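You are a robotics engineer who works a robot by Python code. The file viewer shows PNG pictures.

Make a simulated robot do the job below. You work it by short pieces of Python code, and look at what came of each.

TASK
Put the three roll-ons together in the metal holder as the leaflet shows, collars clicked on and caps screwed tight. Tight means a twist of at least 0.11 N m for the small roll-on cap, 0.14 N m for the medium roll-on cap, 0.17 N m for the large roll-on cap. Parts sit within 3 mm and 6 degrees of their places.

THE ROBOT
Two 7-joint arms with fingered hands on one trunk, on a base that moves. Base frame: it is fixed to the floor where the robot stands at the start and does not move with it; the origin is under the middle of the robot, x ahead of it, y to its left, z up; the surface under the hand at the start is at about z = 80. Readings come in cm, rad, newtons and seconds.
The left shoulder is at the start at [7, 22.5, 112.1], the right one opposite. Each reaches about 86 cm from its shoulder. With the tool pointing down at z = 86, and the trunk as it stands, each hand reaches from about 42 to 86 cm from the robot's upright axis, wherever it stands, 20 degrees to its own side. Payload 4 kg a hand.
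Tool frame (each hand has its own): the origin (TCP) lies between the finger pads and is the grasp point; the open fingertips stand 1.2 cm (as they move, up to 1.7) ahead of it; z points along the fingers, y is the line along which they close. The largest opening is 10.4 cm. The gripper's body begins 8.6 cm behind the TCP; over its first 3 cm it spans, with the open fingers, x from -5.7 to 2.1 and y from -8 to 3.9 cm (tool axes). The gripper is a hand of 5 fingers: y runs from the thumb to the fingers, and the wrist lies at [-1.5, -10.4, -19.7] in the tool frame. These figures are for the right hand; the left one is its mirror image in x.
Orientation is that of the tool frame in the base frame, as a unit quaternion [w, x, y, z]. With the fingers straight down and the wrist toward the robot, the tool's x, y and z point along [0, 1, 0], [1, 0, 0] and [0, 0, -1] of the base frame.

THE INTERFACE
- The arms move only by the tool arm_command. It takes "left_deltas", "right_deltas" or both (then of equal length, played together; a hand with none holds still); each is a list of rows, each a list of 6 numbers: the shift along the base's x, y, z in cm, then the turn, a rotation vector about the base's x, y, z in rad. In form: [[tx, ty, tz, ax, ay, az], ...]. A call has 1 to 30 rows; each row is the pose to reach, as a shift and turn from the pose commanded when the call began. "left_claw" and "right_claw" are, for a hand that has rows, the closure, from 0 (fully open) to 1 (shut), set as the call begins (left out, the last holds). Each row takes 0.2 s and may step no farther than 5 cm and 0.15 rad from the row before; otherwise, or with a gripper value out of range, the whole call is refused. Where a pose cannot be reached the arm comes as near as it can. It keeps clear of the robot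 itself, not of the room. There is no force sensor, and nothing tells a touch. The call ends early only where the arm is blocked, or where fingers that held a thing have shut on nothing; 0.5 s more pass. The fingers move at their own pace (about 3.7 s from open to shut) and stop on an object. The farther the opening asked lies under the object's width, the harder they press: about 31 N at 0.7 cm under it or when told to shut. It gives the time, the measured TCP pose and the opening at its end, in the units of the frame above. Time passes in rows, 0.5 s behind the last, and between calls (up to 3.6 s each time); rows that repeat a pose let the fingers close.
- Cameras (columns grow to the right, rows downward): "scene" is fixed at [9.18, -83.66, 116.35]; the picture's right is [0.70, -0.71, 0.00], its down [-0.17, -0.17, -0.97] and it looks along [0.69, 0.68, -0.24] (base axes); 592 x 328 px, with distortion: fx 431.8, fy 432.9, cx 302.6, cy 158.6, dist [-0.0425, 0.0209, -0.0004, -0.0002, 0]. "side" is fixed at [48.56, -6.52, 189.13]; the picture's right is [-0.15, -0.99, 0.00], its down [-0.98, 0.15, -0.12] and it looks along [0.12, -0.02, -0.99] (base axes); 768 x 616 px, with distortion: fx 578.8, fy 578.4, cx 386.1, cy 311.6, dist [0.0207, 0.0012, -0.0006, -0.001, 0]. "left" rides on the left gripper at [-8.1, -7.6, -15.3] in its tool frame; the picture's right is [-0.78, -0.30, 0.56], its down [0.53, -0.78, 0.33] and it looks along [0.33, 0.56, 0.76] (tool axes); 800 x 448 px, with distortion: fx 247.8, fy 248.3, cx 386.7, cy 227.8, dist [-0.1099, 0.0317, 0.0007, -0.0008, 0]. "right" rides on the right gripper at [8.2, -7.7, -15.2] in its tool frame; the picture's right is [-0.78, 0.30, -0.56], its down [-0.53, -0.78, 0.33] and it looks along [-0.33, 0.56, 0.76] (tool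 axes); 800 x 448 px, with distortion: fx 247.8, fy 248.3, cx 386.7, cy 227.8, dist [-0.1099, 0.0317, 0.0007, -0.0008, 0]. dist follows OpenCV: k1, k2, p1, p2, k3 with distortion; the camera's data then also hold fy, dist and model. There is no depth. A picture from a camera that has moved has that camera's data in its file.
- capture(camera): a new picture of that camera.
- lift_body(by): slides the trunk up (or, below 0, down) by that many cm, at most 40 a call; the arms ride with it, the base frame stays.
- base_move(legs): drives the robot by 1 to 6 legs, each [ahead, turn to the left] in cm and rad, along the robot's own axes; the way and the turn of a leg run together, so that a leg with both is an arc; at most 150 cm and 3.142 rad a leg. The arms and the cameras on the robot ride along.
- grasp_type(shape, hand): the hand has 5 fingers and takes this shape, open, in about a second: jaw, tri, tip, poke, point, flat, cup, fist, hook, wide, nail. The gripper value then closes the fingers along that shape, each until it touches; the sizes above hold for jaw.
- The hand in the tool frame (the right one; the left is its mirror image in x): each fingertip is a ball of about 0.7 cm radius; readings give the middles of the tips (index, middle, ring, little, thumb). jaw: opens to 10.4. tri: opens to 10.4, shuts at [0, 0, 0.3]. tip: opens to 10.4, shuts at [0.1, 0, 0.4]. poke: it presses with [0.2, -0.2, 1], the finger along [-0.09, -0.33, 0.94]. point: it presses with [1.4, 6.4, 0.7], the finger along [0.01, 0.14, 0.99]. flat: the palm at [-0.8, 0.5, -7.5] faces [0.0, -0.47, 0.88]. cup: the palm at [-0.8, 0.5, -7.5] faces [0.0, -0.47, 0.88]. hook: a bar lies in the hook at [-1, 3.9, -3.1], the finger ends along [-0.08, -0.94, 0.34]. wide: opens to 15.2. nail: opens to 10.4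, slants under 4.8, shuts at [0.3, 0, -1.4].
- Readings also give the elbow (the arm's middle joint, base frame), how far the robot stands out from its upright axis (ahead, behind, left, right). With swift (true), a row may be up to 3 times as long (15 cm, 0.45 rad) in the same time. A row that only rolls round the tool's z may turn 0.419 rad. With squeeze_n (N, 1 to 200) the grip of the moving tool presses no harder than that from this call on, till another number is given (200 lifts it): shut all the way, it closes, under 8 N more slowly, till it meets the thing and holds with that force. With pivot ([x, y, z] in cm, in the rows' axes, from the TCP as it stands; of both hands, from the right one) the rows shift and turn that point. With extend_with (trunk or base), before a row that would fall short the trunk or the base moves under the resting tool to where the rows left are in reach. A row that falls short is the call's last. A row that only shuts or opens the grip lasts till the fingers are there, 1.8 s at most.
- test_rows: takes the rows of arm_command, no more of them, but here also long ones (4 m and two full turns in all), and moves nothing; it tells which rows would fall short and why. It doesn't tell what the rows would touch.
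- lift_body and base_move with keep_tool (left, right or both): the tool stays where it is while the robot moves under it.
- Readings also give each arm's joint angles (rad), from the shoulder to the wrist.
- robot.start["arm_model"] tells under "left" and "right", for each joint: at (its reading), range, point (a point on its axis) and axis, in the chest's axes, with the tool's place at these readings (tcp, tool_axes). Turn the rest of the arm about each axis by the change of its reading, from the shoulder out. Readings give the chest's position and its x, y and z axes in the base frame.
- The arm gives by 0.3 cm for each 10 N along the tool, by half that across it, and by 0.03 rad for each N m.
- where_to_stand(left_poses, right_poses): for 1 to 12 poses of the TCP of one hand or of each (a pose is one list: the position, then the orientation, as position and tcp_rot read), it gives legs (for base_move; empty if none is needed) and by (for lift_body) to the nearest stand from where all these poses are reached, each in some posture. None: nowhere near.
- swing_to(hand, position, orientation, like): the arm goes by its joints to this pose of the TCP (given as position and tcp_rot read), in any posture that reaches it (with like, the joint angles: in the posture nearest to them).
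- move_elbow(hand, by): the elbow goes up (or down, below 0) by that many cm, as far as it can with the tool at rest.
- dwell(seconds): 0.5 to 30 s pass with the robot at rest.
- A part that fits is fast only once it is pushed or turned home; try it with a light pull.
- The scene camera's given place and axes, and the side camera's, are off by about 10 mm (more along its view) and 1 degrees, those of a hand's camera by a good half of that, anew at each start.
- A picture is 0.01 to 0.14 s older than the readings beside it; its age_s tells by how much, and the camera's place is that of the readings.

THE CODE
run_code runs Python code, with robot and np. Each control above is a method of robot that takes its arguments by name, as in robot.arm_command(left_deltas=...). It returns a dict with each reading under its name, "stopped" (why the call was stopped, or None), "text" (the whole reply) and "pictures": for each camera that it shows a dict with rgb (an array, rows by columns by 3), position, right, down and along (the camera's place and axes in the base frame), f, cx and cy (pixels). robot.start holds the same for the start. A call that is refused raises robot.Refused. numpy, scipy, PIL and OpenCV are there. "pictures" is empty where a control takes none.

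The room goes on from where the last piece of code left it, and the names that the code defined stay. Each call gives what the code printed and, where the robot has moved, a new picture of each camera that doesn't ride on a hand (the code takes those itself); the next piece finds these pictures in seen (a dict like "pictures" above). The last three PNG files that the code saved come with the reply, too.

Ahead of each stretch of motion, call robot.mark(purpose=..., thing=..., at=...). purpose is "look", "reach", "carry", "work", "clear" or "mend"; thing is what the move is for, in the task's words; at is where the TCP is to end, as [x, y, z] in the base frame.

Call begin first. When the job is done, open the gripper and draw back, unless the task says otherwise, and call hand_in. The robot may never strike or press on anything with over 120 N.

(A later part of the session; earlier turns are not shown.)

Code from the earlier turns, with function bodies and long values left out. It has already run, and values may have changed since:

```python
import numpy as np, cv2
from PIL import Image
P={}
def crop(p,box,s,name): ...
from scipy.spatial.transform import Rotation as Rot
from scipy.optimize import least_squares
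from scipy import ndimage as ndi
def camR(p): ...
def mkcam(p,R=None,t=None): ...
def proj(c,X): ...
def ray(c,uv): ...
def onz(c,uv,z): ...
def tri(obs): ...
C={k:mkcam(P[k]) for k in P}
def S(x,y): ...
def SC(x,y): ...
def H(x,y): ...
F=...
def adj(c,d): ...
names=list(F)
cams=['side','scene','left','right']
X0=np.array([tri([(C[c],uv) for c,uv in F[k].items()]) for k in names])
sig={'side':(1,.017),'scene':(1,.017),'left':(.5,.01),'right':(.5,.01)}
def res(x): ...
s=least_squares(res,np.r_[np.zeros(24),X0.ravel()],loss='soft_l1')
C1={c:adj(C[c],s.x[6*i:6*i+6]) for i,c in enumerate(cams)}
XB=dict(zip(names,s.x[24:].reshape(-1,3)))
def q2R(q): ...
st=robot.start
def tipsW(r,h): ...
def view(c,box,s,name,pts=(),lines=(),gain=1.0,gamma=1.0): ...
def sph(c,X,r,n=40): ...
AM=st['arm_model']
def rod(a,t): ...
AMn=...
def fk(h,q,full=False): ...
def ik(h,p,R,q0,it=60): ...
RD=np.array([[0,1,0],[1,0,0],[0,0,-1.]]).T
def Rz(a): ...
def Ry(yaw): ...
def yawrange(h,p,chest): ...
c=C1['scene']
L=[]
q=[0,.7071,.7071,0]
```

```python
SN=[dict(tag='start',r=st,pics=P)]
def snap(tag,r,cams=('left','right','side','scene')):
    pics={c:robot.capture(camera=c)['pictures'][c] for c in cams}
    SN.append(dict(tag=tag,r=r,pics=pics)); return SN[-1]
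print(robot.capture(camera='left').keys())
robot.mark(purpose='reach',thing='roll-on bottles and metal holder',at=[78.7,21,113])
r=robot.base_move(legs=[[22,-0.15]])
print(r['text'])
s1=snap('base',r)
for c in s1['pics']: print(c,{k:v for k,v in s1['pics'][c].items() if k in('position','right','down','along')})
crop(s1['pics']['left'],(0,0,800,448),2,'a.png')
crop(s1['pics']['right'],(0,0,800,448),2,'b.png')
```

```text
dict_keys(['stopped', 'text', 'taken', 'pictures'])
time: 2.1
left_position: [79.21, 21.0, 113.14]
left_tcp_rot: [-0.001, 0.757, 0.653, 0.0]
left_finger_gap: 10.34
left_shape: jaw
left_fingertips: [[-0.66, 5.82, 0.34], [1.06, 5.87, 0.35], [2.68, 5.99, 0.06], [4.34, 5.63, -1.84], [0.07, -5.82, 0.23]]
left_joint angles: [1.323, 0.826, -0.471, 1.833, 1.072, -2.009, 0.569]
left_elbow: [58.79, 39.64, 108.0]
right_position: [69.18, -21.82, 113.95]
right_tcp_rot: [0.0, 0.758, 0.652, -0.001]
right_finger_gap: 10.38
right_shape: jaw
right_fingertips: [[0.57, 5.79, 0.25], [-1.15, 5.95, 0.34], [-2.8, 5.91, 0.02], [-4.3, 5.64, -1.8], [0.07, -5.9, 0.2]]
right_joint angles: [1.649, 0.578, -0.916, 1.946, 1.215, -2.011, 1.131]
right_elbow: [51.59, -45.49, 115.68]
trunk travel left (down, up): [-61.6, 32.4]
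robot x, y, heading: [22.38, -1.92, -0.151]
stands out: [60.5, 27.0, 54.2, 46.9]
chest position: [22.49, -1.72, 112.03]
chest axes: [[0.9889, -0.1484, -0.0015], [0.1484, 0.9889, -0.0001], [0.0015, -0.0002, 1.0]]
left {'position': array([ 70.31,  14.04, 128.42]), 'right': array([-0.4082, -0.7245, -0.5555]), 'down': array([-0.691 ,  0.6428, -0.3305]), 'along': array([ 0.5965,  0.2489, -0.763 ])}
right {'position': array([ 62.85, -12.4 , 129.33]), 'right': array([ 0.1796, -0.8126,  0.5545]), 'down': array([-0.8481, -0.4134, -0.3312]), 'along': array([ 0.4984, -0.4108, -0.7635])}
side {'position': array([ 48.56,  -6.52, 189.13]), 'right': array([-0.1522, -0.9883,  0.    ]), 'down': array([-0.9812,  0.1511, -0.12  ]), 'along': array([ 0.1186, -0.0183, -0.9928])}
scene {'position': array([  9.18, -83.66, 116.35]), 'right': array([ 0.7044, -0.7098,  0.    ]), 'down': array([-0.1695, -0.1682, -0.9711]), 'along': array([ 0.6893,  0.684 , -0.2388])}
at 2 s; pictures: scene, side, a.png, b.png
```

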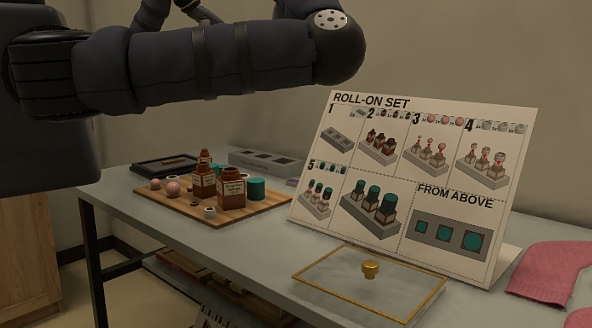

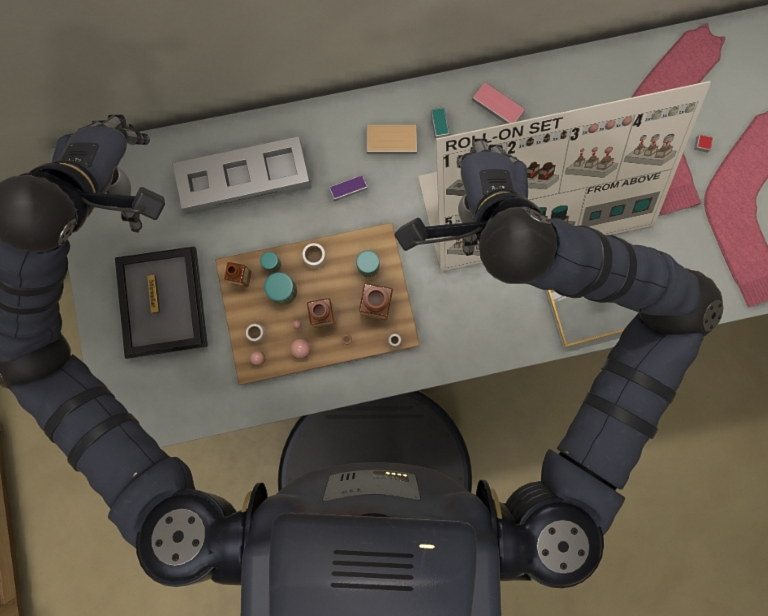

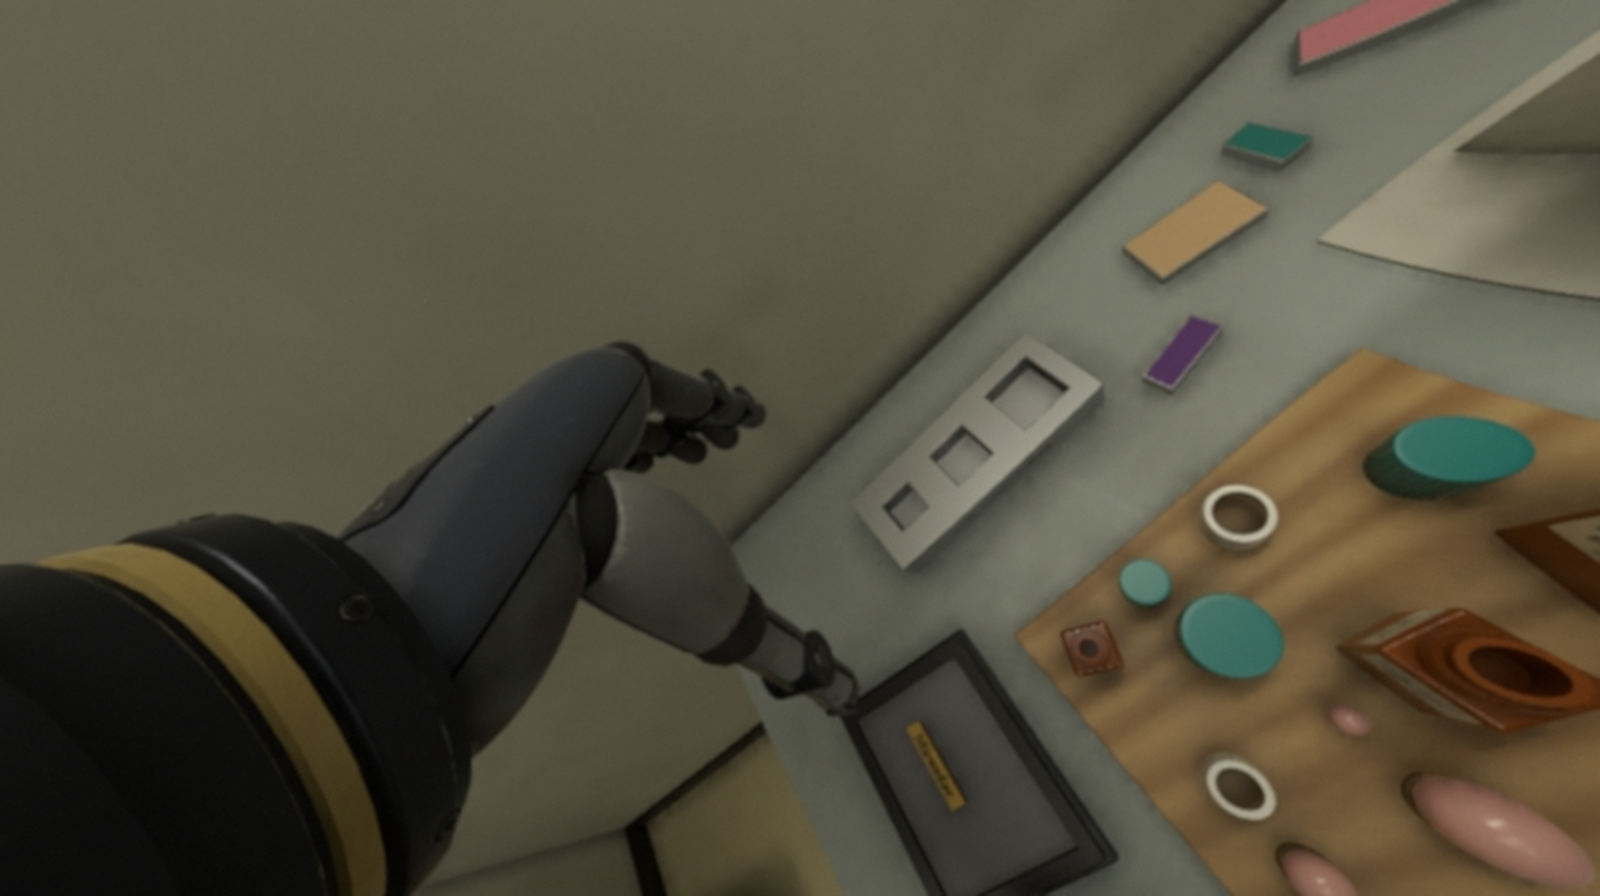

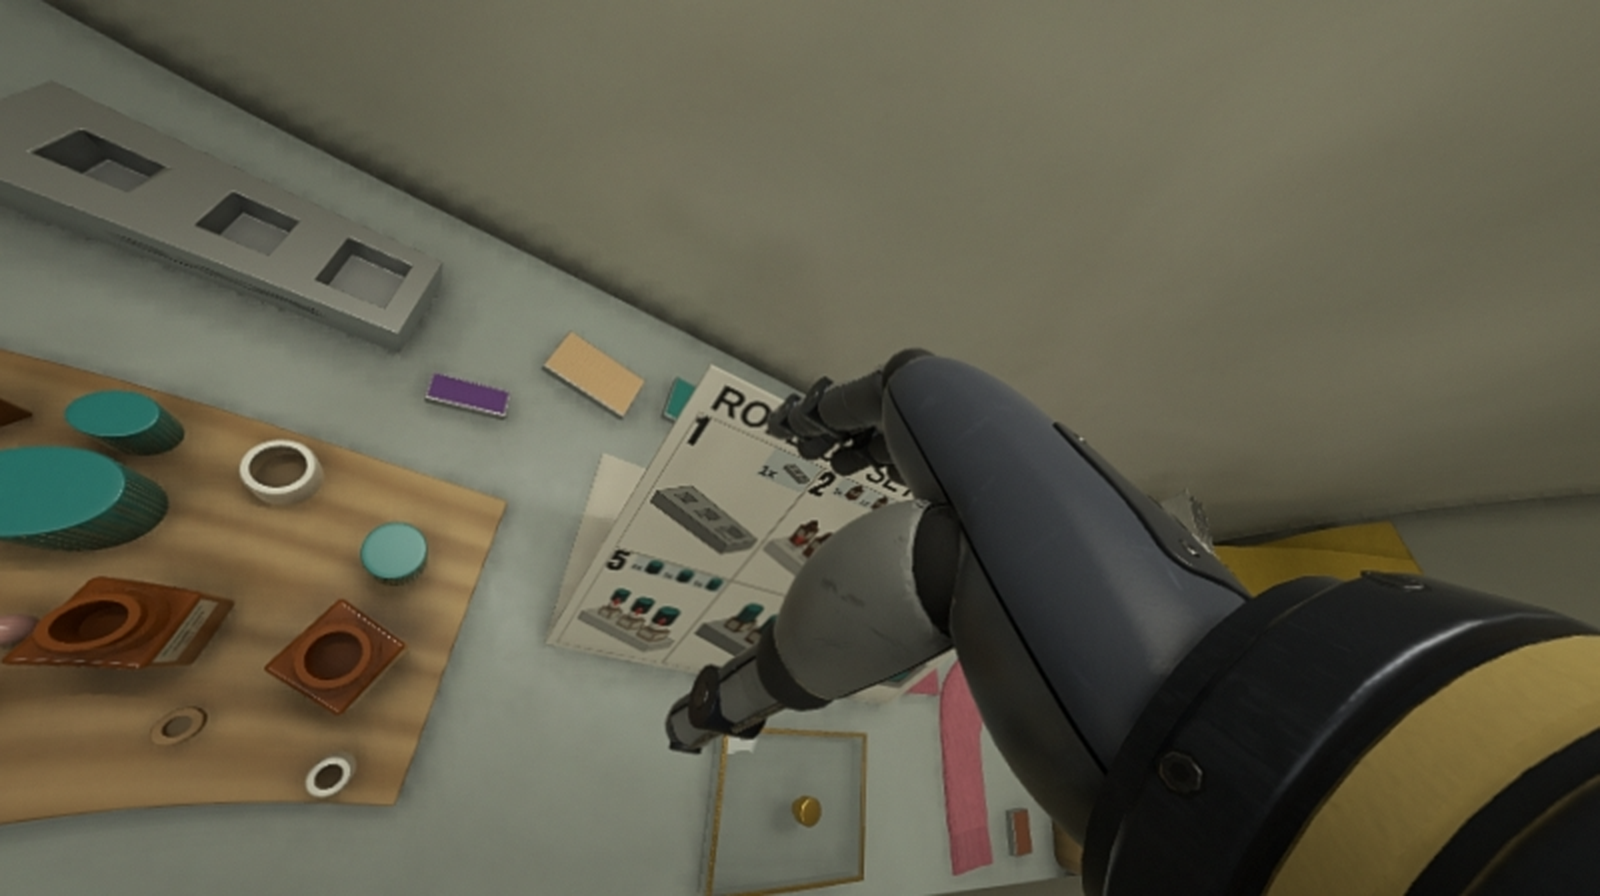

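```python
lib=r'''
import numpy as np, cv2
from scipy.spatial import cKDTree
def PR(p): return rod([1,0,0],p[3])@rod([0,1,0],p[4])@rod([0,0,1],p[5])
def eline(a,b,n,m=.12):
    a=np.array(a,float);b=np.array(b,float);t=np.linspace(m,1-m,n)[:,None];d=(b-a)/np.linalg.norm(b-a)
    return a+(b-a)*t,np.tile(d,(n,1))
def ecirc(r,z,n=36):
    t=np.arange(n)*2*np.pi/n;return np.c_[r*np.cos(t),r*np.sin(t),np.full(n,z)],np.c_[-np.sin(t),np.cos(t),np.zeros(n)]
def esil(r,z0,z1,e,n=6):
    a=np.arctan2(e[1],e[0]);b=np.arccos(min(1,r/np.hypot(e[0],e[1])))
    return [eline([r*np.cos(a+s*b),r*np.sin(a+s*b),z0],[r*np.cos(a+s*b),r*np.sin(a+s*b),z1],n) for s in(-1,1)]
def erect(cx,cy,a,b,z,n,m=.12):
    c=[(cx-a,cy-b,z),(cx+a,cy-b,z),(cx+a,cy+b,z),(cx-a,cy+b,z)]
    return [eline(c[i],c[(i+1)%4],n,m) for i in range(4)]
def evert(a,b,z0,z1,n): return [eline([i*a,j*b,z0],[i*a,j*b,z1],n) for i in(-1,1) for j in(-1,1)]
def edges(kind,s,e):
    if kind=='bal':
        L=np.linalg.norm(e);d=-e/L;a=np.cross(d,[.9,.3,.1]);a/=np.linalg.norm(a);b=np.cross(d,a);t=np.arange(40)*np.pi/20;r=s[0]
        return [(-d*r*r/L+r*np.sqrt(1-r*r/L/L)*(np.outer(np.cos(t),a)+np.outer(np.sin(t),b)),np.outer(-np.sin(t),a)+np.outer(np.cos(t),b))]
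    if kind=='cap': return [ecirc(s[0],0),ecirc(s[0]-.03,s[1]-.03)]+esil(s[0],0,s[1],e,10)
    if kind=='col': return [ecirc(s[0],0),ecirc(s[2],s[1]),ecirc(s[3],s[1])]+esil(s[0],0,s[1]*.65,e,5)
    if kind=='bot':
        a,h1,r1,h2,r2,h3,r3=s
        return erect(0,0,a,a,0,9)+erect(0,0,a,a,h1,9)+evert(a,a,0,h1,12)+[ecirc(r2,h3),ecirc(r3,h3),ecirc(r1,h1,24),ecirc(r1,h2,24)]+esil(r1,h1,h2,e,3)+esil(r2,h2,h3,e,2)
    if kind=='boa': return erect(0,0,s[0],s[1],0,25,.04)
    if kind=='hol':
        E=erect(0,0,s[0],s[1],0,18,.06)+erect(0,0,s[0],s[1],-s[2],8)
        for i in range(3): E+=erect(0,s[4+i],s[7+i],s[7+i],0,9,.15)+erect(0,s[4+i],s[7+i],s[7+i],-s[3],6)
        return E
def solids(kind,s):
    if kind=='bal': return [('s',s[0])]
    if kind=='cap': return [('c',s[0]-.03,0,s[1]-.03)]
    if kind=='col': return [('c',s[0],0,s[1]*.65),('c',s[2],0,s[1])]
    if kind=='bot': return [('b',s[0],s[0],0,s[1]),('c',s[2],0,s[3]),('c',s[4],0,s[5])]
    if kind=='hol':
        o=[];ys=[s[1]]
        for i in range(3):
            ys+=[s[4+i]+s[7+i],s[4+i]-s[7+i]]
            o+=[('B',[-s[0],ys[-1]-.2,-s[2]],[-s[7+i],ys[-2]+.2,0]),('B',[s[7+i],ys[-1]-.2,-s[2]],[s[0],ys[-2]+.2,0])]
        ys+=[-s[1]]
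        return o+[('B',[-s[0],ys[2*i+1],-s[2]],[s[0],ys[2*i],0]) for i in range(4)]
    return []
def hit(sol,X,e,m=.03):
    D=e-X
    with np.errstate(all='ignore'):
        if sol[0]=='s':
            t=np.clip(-(X*D).sum(1)/(D*D).sum(1),0,1);return np.linalg.norm(X+t[:,None]*D,axis=1)<sol[1]-m
        if sol[0] in 'bB':
            lo,hi=(np.array([-sol[1],-sol[2],sol[3]]),np.array([sol[1],sol[2],sol[4]])) if sol[0]=='b' else (np.array(sol[1]),np.array(sol[2]))
            a=(lo+m-X)/D;b=(hi-m-X)/D;t0=np.minimum(a,b).max(1);t1=np.maximum(a,b).min(1);return t1>np.maximum(t0,0)
        A=(D[:,:2]**2).sum(1);B=(X[:,:2]*D[:,:2]).sum(1);Cc=(X[:,:2]**2).sum(1)-(sol[1]-m)**2;q=np.sqrt(B*B-A*Cc)
        a=(sol[2]+m-X[:,2])/D[:,2];b=(sol[3]-m-X[:,2])/D[:,2]
        t0=np.maximum((-B-q)/A,np.minimum(a,b));t1=np.minimum((-B+q)/A,np.maximum(a,b));return t1>np.maximum(t0,0)
def vcam(v,W_=None):
    W_=W if W_ is None else W_
    c=adj(v['c0'],W_['cam_'+v['cam']])
    if 'n' in v:
        d=W_[v['n']];R=Rot.from_rotvec(d[3:]).as_matrix();c['R']=R@c['R'];c['t']=v['tcp']+R@(c['t']-v['tcp'])+d[:3]
    return c
def opose(v,o): return W[v['objs'][o]]
def osamp(v,o,c):
    p=opose(v,o);R=PR(p);E=edges(o[:3],W['sh_'+o],(c['t']-p[:3])@R)
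    return np.vstack([e[0] for e in E])@R.T+p[:3],np.vstack([e[1] for e in E])@R.T,np.concatenate([np.full(len(e[0]),i) for i,e in enumerate(E)])
def measure(v,objs=None,rng=2.5,thr=5,sep=1.8,rmax=1.25):
    c=vcam(v);H_,W_=c['rgb'].shape[:2];allv={}
    if 'f' not in v: v['f']=[ndi.spline_filter(ndi.gaussian_filter(c['rgb'][:,:,k].astype(float),.5)) for k in range(3)]
    for o in v['objs']:
        X,T,g=osamp(v,o,c);u=proj(c,X);t=proj(c,X+T*.01)-u;t/=np.linalg.norm(t,axis=1)[:,None]+1e-12;n=np.c_[-t[:,1],t[:,0]]
        Y=(X-c['t'])@c['R'];ok=(Y[:,2]>1)&(np.hypot(Y[:,0],Y[:,1])<rmax*Y[:,2])&(u[:,0]>5)&(u[:,0]<W_-6)&(u[:,1]>5)&(u[:,1]<H_-6)
        for o2 in v['objs']:
            p=opose(v,o2);R=PR(p)
            for sol in solids(o2[:3],W['sh_'+o2]): ok&=~hit(sol,(X-p[:3])@R,(c['t']-p[:3])@R,.02 if o2==o else -.05)
        if v.get('mask') is not None:
            ui=np.clip(u,0,[W_-1,H_-1]).round().astype(int);ok&=~v['mask'][ui[:,1],ui[:,0]]
        allv[o]=(u,n,ok,g)
    M=v.setdefault('M',{});v['vis']=allv
    for o in (objs or v['objs']):
        if o not in v['objs']: continue
        u,n,ok,g=allv[o];idx=np.where(ok)[0]
        if len(idx)==0: M.pop(o,None);continue
        keep=np.ones(len(idx),bool)
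        for o2,(u2,n2,ok2,g2) in allv.items():
            if not ok2.any():continue
            d=u2[ok2][None]-u[idx][:,None];dn=np.abs((d*n[idx][:,None]).sum(2));dd=np.linalg.norm(d,axis=2);cl=(dn<sep)&(dd<sep*1.6)
            if o2==o: cl&=g[idx][:,None]!=g2[ok2][None]
            keep&=~cl.any(1)
        keep&=~np.isin(g[idx],v.get('skip',{}).get(o,[]))
        idx=idx[keep]
        if len(idx)==0: M.pop(o,None);continue
        s=np.arange(-rng-.75,rng+.76,.25);pts=u[idx][:,None]+n[idx][:,None]*s[None,:,None];tt=np.c_[n[idx][:,1],-n[idx][:,0]][:,None]
        pr=sum(np.stack([ndi.map_coordinates(f,[(pts+tt*k)[...,1],(pts+tt*k)[...,0]],prefilter=False,mode='nearest') for f in v['f']],-1) for k in(-.7,0,.7))/3
        G=np.linalg.norm(pr[:,4:]-pr[:,:-4],axis=2);ss=s[2:-2];out=[]
        for j,gi in enumerate(G):
            pk=np.where((gi[1:-1]>gi[:-2])&(gi[1:-1]>=gi[2:])&(gi[1:-1]>thr))[0]+1
            if len(pk)==0:continue
            k=pk[np.argmax(gi[pk]*np.exp(-.5*(ss[pk]/rng)**2))]
            if gi[k]<.6*gi.max():continue
            off=ss[k]+.25*.5*(gi[k-1]-gi[k+1])/(gi[k-1]-2*gi[k]+gi[k+1]);out.append((idx[j],off,min(1,gi[k]/18)))
        if not out: M.pop(o,None);continue
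        out=np.array(out);ii=out[:,0].astype(int);M[o]=(ii,u[ii]+n[ii]*out[:,1:2],n[ii],out[:,2])
def bres(v,o):
    c=vcam(v);X,_,_=osamp(v,o,c);ii,u,n,w=v['M'][o];return ((proj(c,X[ii])-u)*n).sum(1)
def solve(views,free,priors=(),objs=None,it=3,sg=.5,cs=.35):
    keys=[(k,i) for k,ix in free.items() for i in ix];col={ki:j for j,ki in enumerate(keys)};N=len(keys)
    for _ in range(it):
        A=np.eye(N)*1e-3;b=np.zeros(N)
        def add(f,deps,wf):
            ks=[(k,i) for k in deps if k in free for i in free[k]]
            if not ks:return
            r0=f();J=[]
            for k,i in ks:
                W[k][i]+=1e-5;J.append((f()-r0)/1e-5);W[k][i]-=1e-5
            J=np.array(J).T;w=wf(r0);cc=[col[k] for k in ks];A[np.ix_(cc,cc)]+=J.T@(J*w[:,None]);b[cc]-=J.T@(w*r0)
        for v in views:
            for o in v['M']:
                if objs and o not in objs:continue
                add(lambda:bres(v,o),['cam_'+v['cam'],v.get('n'),v['objs'][o],'sh_'+o],lambda r:v['M'][o][3]**2/(1+(r/cs)**2)/sg**2)
        for deps,f in priors: add(f,deps,lambda r:np.ones(len(r)))
        d=np.linalg.solve(A,b)
        for (k,i),x in zip(keys,d):W[k][i]+=x
    sd=np.sqrt(np.diag(np.linalg.inv(A)));return {k:np.array([sd[col[(k,i)]] for i in free[k]]) for k in free}
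def prior(k,mu,sg):
    mu=np.array(mu,float).copy();sg=np.array(sg,float);return ([k],lambda:(W[k]-mu)/sg)
def show(v,name,box=None,s=None,objs=None,gamma=.7,pad=25,size=1100):
    c=vcam(v);objs=objs or list(v['objs'])
    if box is None:
        U=np.vstack([proj(c,osamp(v,o,c)[0]) for o in objs]);box=(int(max(0,U[:,0].min()-pad)),int(max(0,U[:,1].min()-pad)),int(min(c['rgb'].shape[1],U[:,0].max()+pad)),int(min(c['rgb'].shape[0],U[:,1].max()+pad)))
    s=s or max(1,int(size/max(box[2]-box[0],box[3]-box[1])))
    im=view(c,box,s,None,gamma=gamma);T=lambda u:((u+.5-np.array(box[:2]))*s-.5)
    for o in v['objs']:
        u=T(proj(c,osamp(v,o,c)[0]));ok=v['vis'][o][2] if o in v.get('vis',{}) else np.ones(len(u),bool)
        used=set(v['M'][o][0]) if o in v.get('M',{}) else set()
        for i in np.where(ok)[0]: cv2.circle(im,tuple(int(round(x)) for x in u[i]),2 if i in used else 1,(0,255,0) if i in used else (255,255,0),-1)
    if name: Image.fromarray(im).save(name)
    return im
def mkviews(sn,objs,cams=None):
    out={}
    for cn,p in sn['pics'].items():
        if cams and cn not in cams:continue
        v=dict(cam=cn,c0=mkcam(p),objs=dict(objs),tag=sn['tag'],r=sn['r'])
        if cn in('left','right'):
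            v['n']='n_%s_%s'%(sn['tag'],cn);W[v['n']]=np.zeros(6);v['tcp']=np.array(sn['r'][cn+'_position'])
        out[cn]=v
    sn['v']=out;return out
'''
exec(lib)
W={}
for i,c in enumerate(cams): W['cam_'+c]=s.x[6*i:6*i+6].copy()
zb=80.76
def sq(pts,z):
    X=onz(C1['side'],[S(*p) for p in pts],z);d=np.diff(np.vstack([X,X[:1]]),axis=0)
    return X.mean(0),np.linalg.norm(d,axis=1).mean()/2,np.angle(np.exp(4j*np.arctan2(d[:,1],d[:,0])).sum())/4
for n,pts,h1 in(('botS',[(338,709),(423,727),(406,816),(320,798)],6),('botM',[(735,909),(846,890),(862,1004),(750,1022)],6.2),('botL',[(1024,817),(1166,843),(1140,986),(996,958)],6.4)):
    X,a,y=sq(pts,zb+h1);print(n,X,a,np.degrees(y));W[n+'0']=np.r_[XB[n][:2],zb,0,0,y];h3=XB[n][2]-zb
    r2={'S':.85,'M':1.35,'L':1.85}[n[3]];W['sh_'+n]=np.array([a,h1,r2+.35,h1+1.3,r2,h3,{'S':.55,'M':.95,'L':1.35}[n[3]]])
for pts in([(136,271),(233,251),(247,343),(153,361)],[(313,221),(431,198),(455,311),(336,333)],[(514,167),(658,137),(690,272),(545,301)]):
    X,a,y=sq(pts,83.64);print(X,a,np.degrees(y))
for z,rr in zip('SML',(.75,1.25,1.75)):
    W['bal'+z+'0']=np.r_[XB['ball'+z],0,0,0];W['sh_bal'+z]=np.array([rr])
    W['col'+z+'0']=np.r_[XB['col'+z][:2],zb,0,0,0];W['sh_col'+z]=np.array([rr+.45,XB['col'+z][2]-zb,rr+.3,rr*.9])
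    W['cap'+z+'0']=np.r_[XB['cap'+z][:2],zb,0,0,0];W['sh_cap'+z]=np.array([rr+.85,XB['cap'+z][2]-zb])
W['boa0']=np.r_[np.mean([XB['b%d'%i] for i in(1,2,3,4)],0),0,0,.063];W['sh_boa']=np.array([11.9,17.])
W['hol0']=np.r_[np.mean([XB['h%d'%i] for i in(1,2,3,4)],0),0,0,.08];W['sh_hol']=np.array([4.45,11.95,3.6,2.8,8.0,.9,-7.3,1.75,2.25,2.75])
OBJ={o:o+'0' for o in ['boa','hol']+[a+b for a in('bot','bal','col','cap') for b in 'SML']}
V=list(mkviews(SN[0],OBJ).values())+list(mkviews(SN[1],OBJ,('left','right')).values())
SN[0]['v']['side']['c0']['rgb']=SN[1]['pics']['side']['rgb']
for v in V: measure(v)
show(SN[0]['v']['side'],'a.png',size=1500);show(SN[1]['v']['left'],'b.png',size=1600);show(SN[1]['v']['right'],'c.png',size=1300)
```

```text
botS [71.56924345 15.89360002 86.76      ] 1.5863776304423238 -19.21419417120426
botM [62.42440213  1.93166898 86.96      ] 2.010078205022584 0.3478696271172674
botL [62.85394117 -8.22114037 87.16      ] 2.574622535701763 -19.334000979796777
[90.3785217 21.0179064 83.64     ] 1.7832652113185508 3.108416430681167
[90.93664998 13.83721965 83.64      ] 2.2277788592756105 3.629111573647275
[91.57341042  5.59218947 83.64      ] 2.717734857038155 4.44254767852879
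at 2 s; pictures: a.png, b.png, c.png
```

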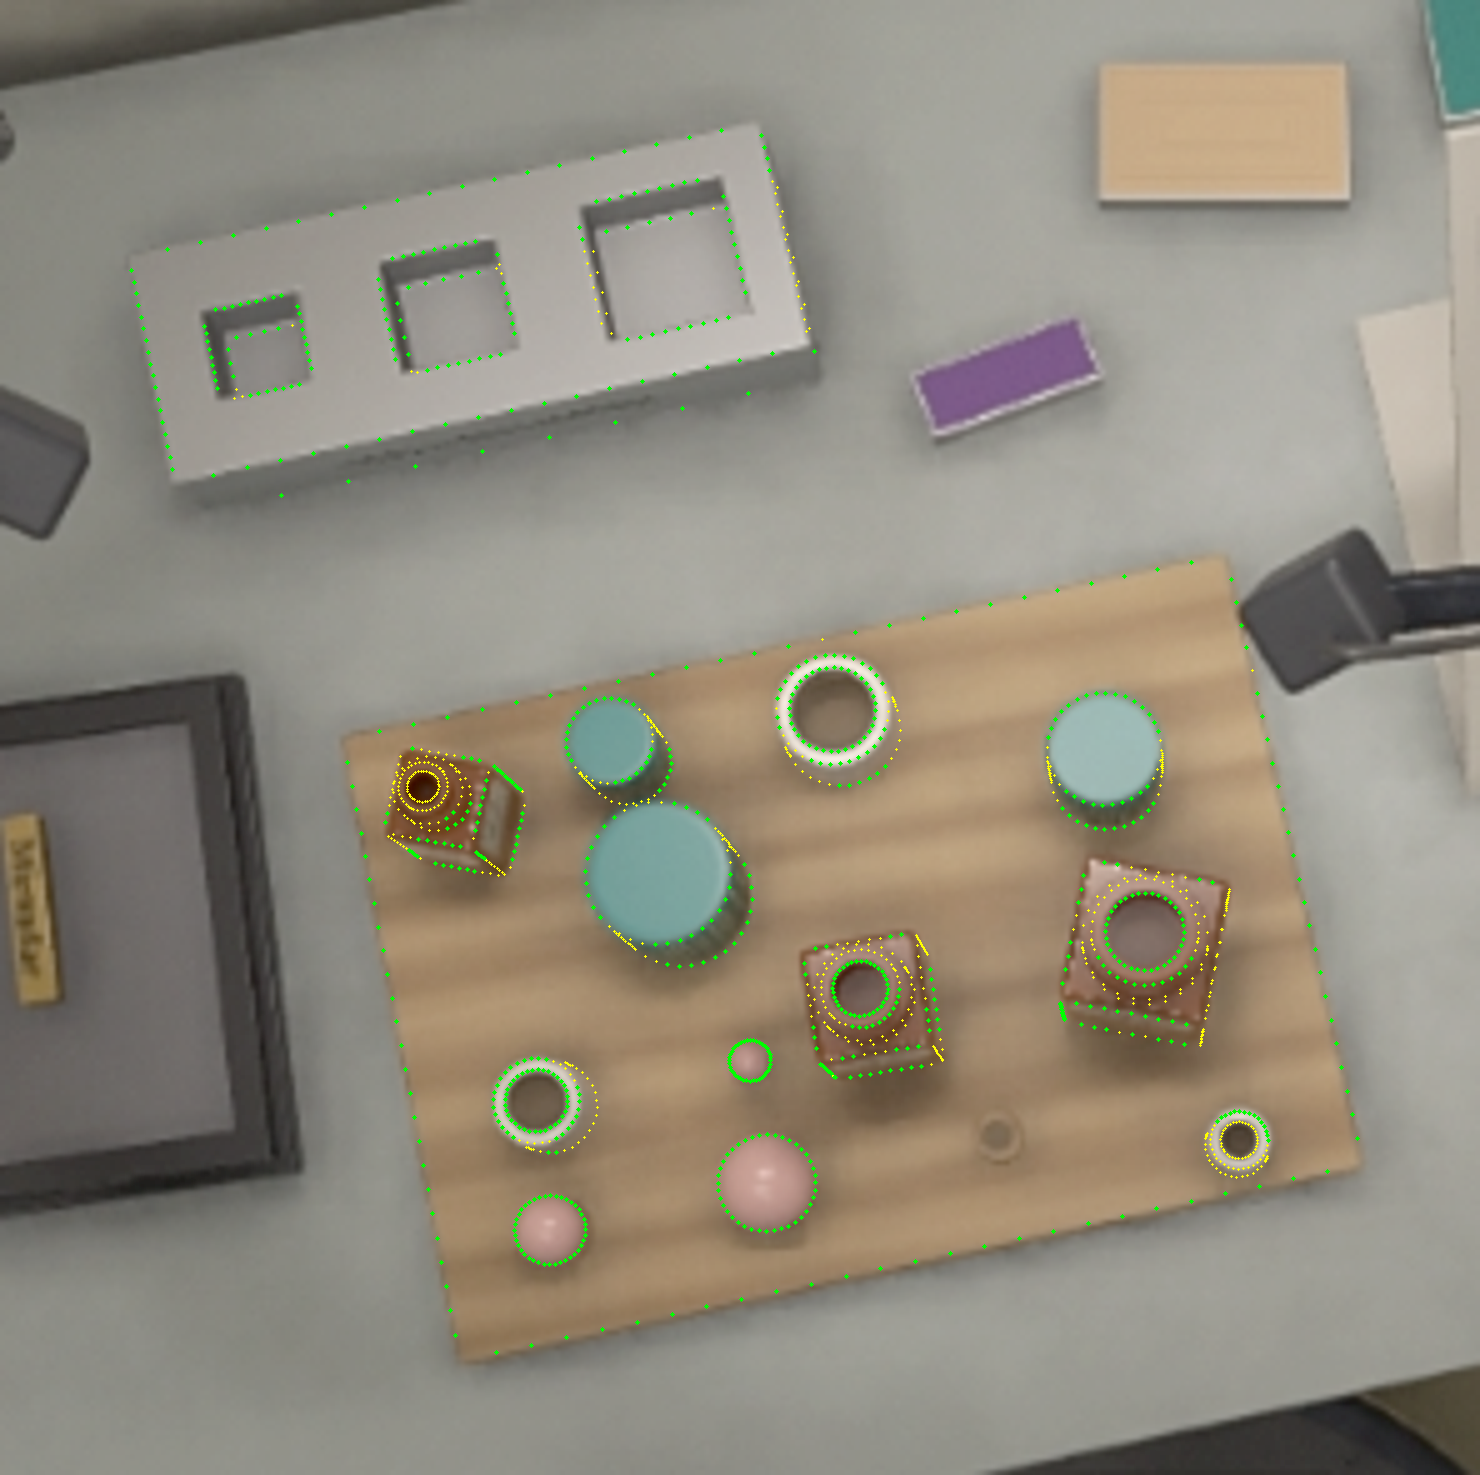

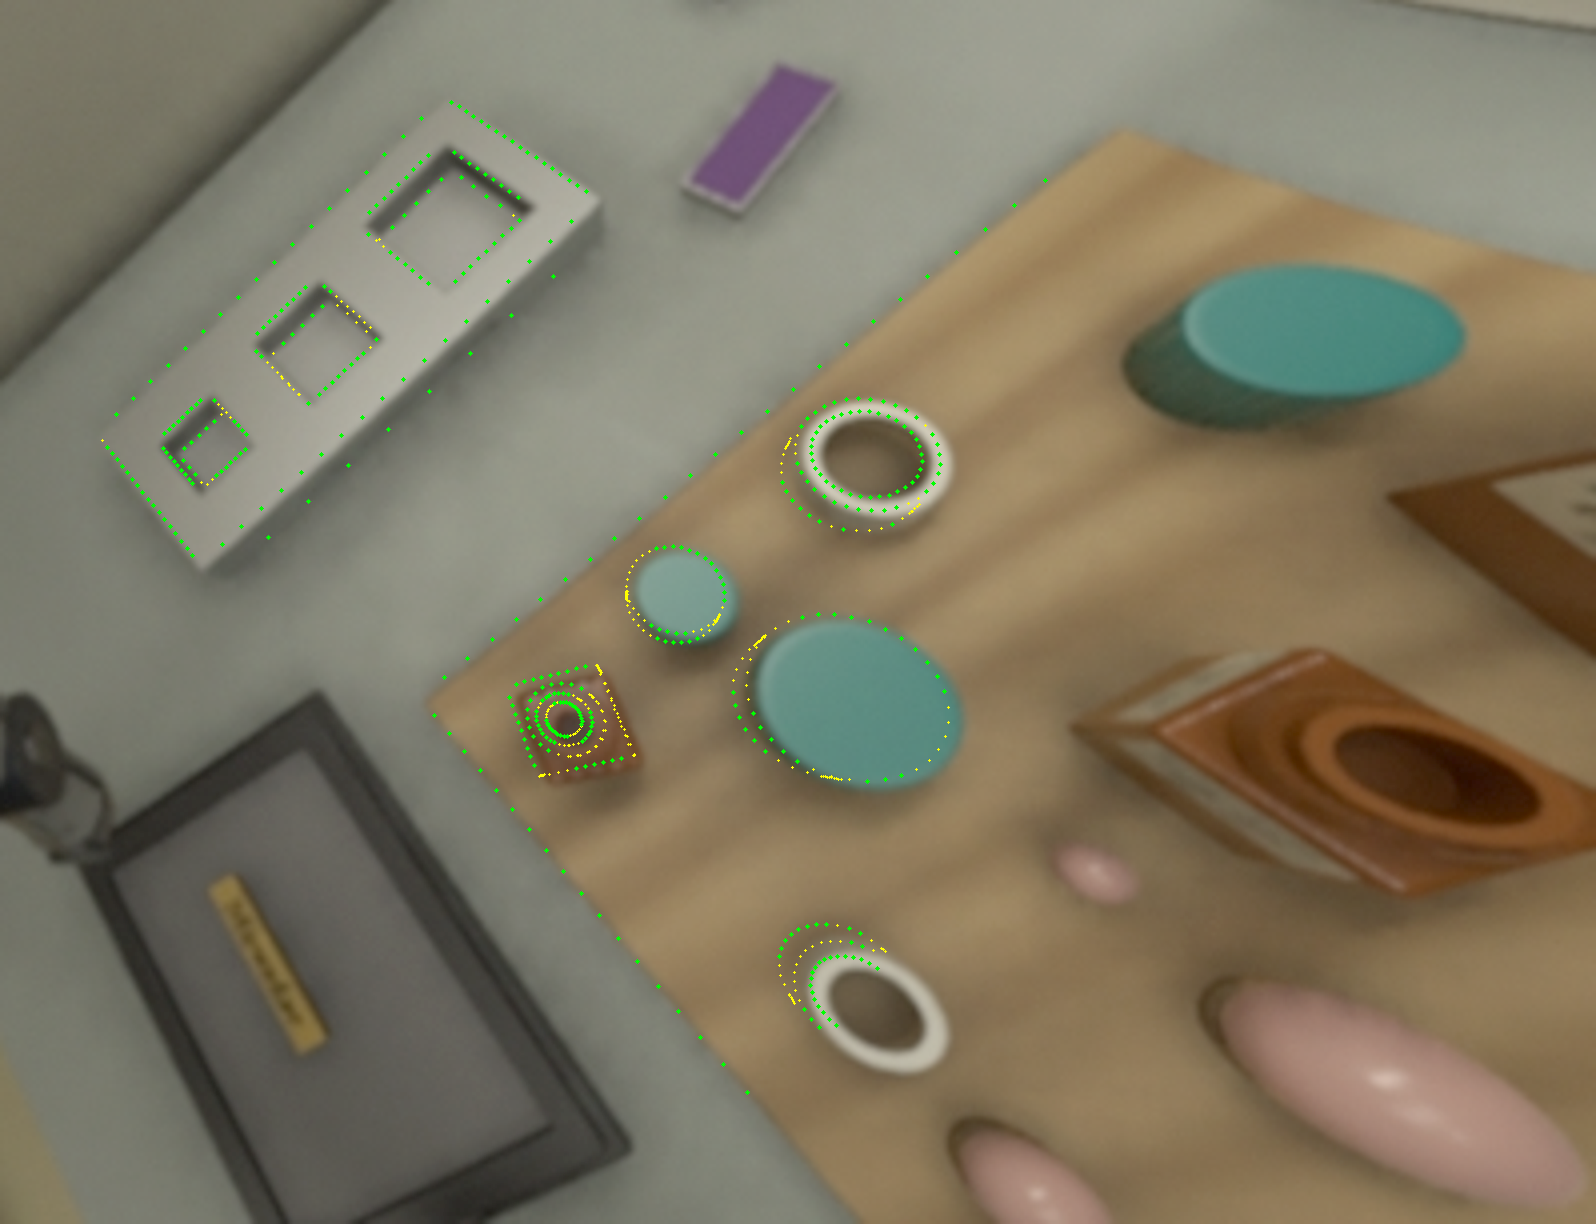

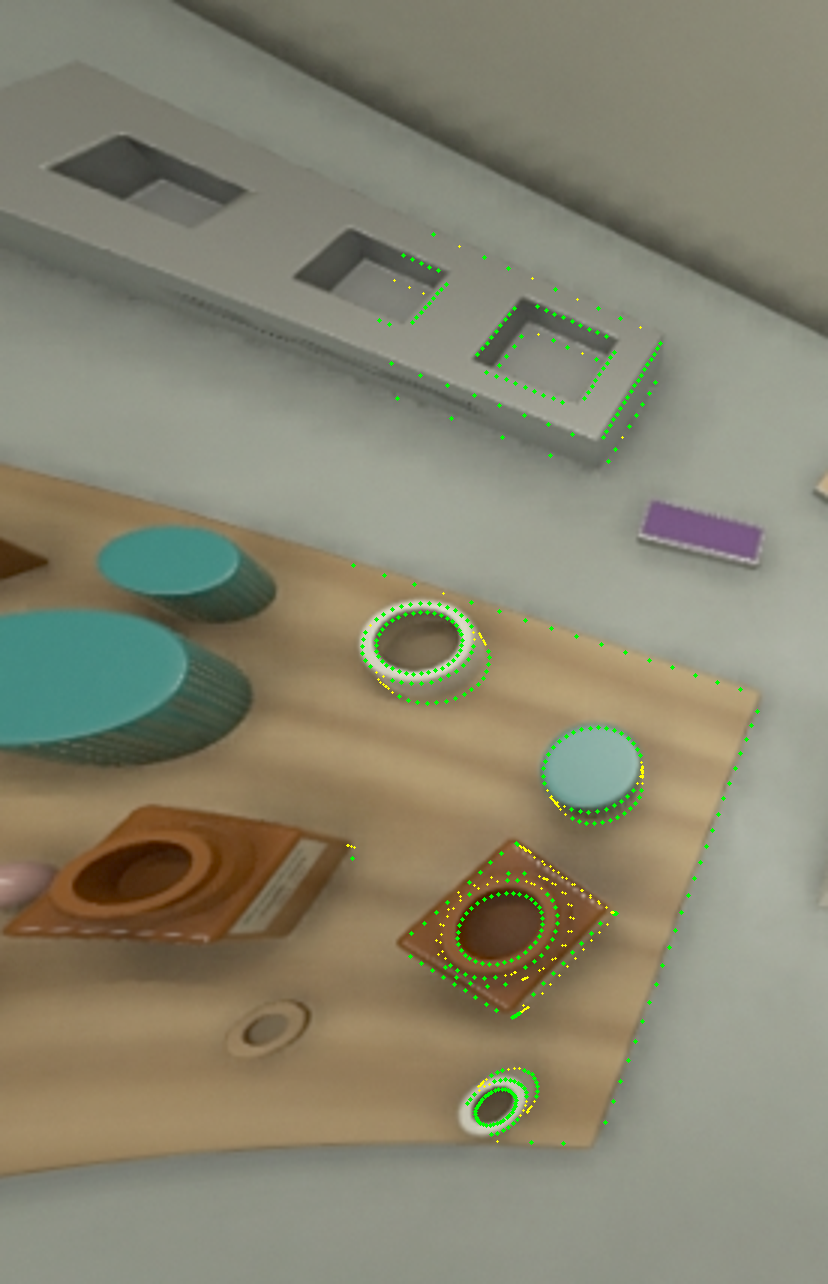

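```python
import time
NS=[.05]*3+[.0012]*3
W0={k:v.copy() for k,v in W.items()}
def gfree(V):
    free={};pr=[]
    for c in cams: free['cam_'+c]=range(6);pr.append(prior('cam_'+c,np.zeros(6),[sig[c][0]]*3+[sig[c][1]]*3))
    for v in V:
        if 'n' in v: free[v['n']]=range(6);pr.append(prior(v['n'],np.zeros(6),NS))
    for o in OBJ:
        k=o[:3];free[o+'0']=[0,1,2,5] if k in('bot','hol','boa') else [0,1,2]
        free['sh_'+o]=range(len(W['sh_'+o]));pr.append(prior('sh_'+o,W0['sh_'+o],.3))
        if k in('bot','col','cap'): pr.append(([o+'0','boa0'],lambda o=o:np.array([(W[o+'0'][2]-W['boa0'][2])/.01])))
    return free,pr
def report(V):
    for k in W:
        if not k.startswith('n_'): print(k,W[k].round(3))
    for v in V:
        rr=np.concatenate([bres(v,o) for o in v['M']]);print(v['tag'],v['cam'],len(rr),np.median(np.abs(rr)).round(2),W[v['n']].round(4) if 'n' in v else '')
np.set_printoptions(suppress=True,linewidth=170)
t0=time.time()
for rng,cs in((4,1.5),(3,.8),(2,.4),(1.5,.35)):
    for v in V: measure(v,rng=rng,rmax=1.45)
    sd=solve(V,*gfree(V),cs=cs,it=3)
print(time.time()-t0);report(V);print(sd['cam_left'],sd['botS0'])
show(SN[0]['v']['scene'],'a.png',size=1700);show(SN[1]['v']['left'],'b.png',size=1600);show(SN[0]['v']['right'],'c.png',size=1600)
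```

```text
13.464240074157715
cam_side [-0.651  0.426 -0.865  0.002  0.016 -0.005]
cam_scene [-0.124  0.658 -0.561 -0.013  0.002 -0.007]
cam_left [-0.712  0.479  0.196 -0.003 -0.012  0.007]
cam_right [ 0.902 -0.75   0.12  -0.005  0.003 -0.002]
botS0 [71.112 15.88  81.284  0.     0.    -0.418]
sh_botS [1.586 5.103 1.121 8.159 0.85  7.941 0.55 ]
botM0 [61.825  1.858 81.286  0.     0.    -0.021]
sh_botM [1.991 5.982 1.631 7.507 1.313 8.176 0.95 ]
botL0 [62.317 -8.105 81.287  0.     0.    -0.343]
sh_botL [2.489 5.95  2.304 6.7   1.8   8.583 1.381]
balS0 [60.762  6.81  82.382  0.     0.     0.   ]
sh_balS [0.583]
colS0 [ 55.023 -10.203  81.285   0.      0.      0.   ]
sh_colS [1.349 2.174 0.952 0.761]
capS0 [72.749  9.934 81.282  0.     0.     0.   ]
sh_capS [1.599 3.626]
balM0 [55.771 14.758 82.559  0.     0.     0.   ]
sh_balM [1.193]
colM0 [60.273 14.386 81.283  0.     0.     0.   ]
sh_colM [1.655 2.309 1.545 1.097]
capM0 [69.7   -7.727 81.287  0.     0.     0.   ]
sh_capM [2.037 4.367]
balL0 [56.199  6.702 83.134  0.     0.     0.   ]
sh_balL [1.693]
colL0 [72.891  1.858 81.282  0.     0.     0.   ]
sh_colL [2.175 2.794 2.049 1.552]
capL0 [67.414  8.592 81.285  0.     0.     0.   ]
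sh_capL [2.559 5.2  ]
boa0 [64.452  2.702 81.284  0.     0.     0.062]
sh_boa [11.905 16.886]
hol0 [90.252 13.075 83.891  0.     0.     0.08 ]
sh_hol [ 4.475 11.939  3.589  2.216  7.932  0.781 -7.413  1.742  2.178  2.681]
start scene 379 0.22 
start side 889 0.2 
start left 869 0.24 [-0.0668 -0.0363  0.028  -0.0006  0.0007  0.0002]
start right 898 0.15 [ 0.0511  0.0557  0.0043  0.0014 -0.001   0.0002]
base left 568 0.15 [ 0.0597  0.041  -0.0259  0.0005 -0.001  -0.0004]
base right 532 0.19 [-0.0421 -0.0632 -0.0029 -0.0012  0.0014 -0.0002]
[0.32341742 0.32564431 0.3188884  0.00193057 0.00163086 0.00189696] [0.32972415 0.32828222 0.33880381 0.01144978]
at 2 s; pictures: a.png, b.png, c.png
```

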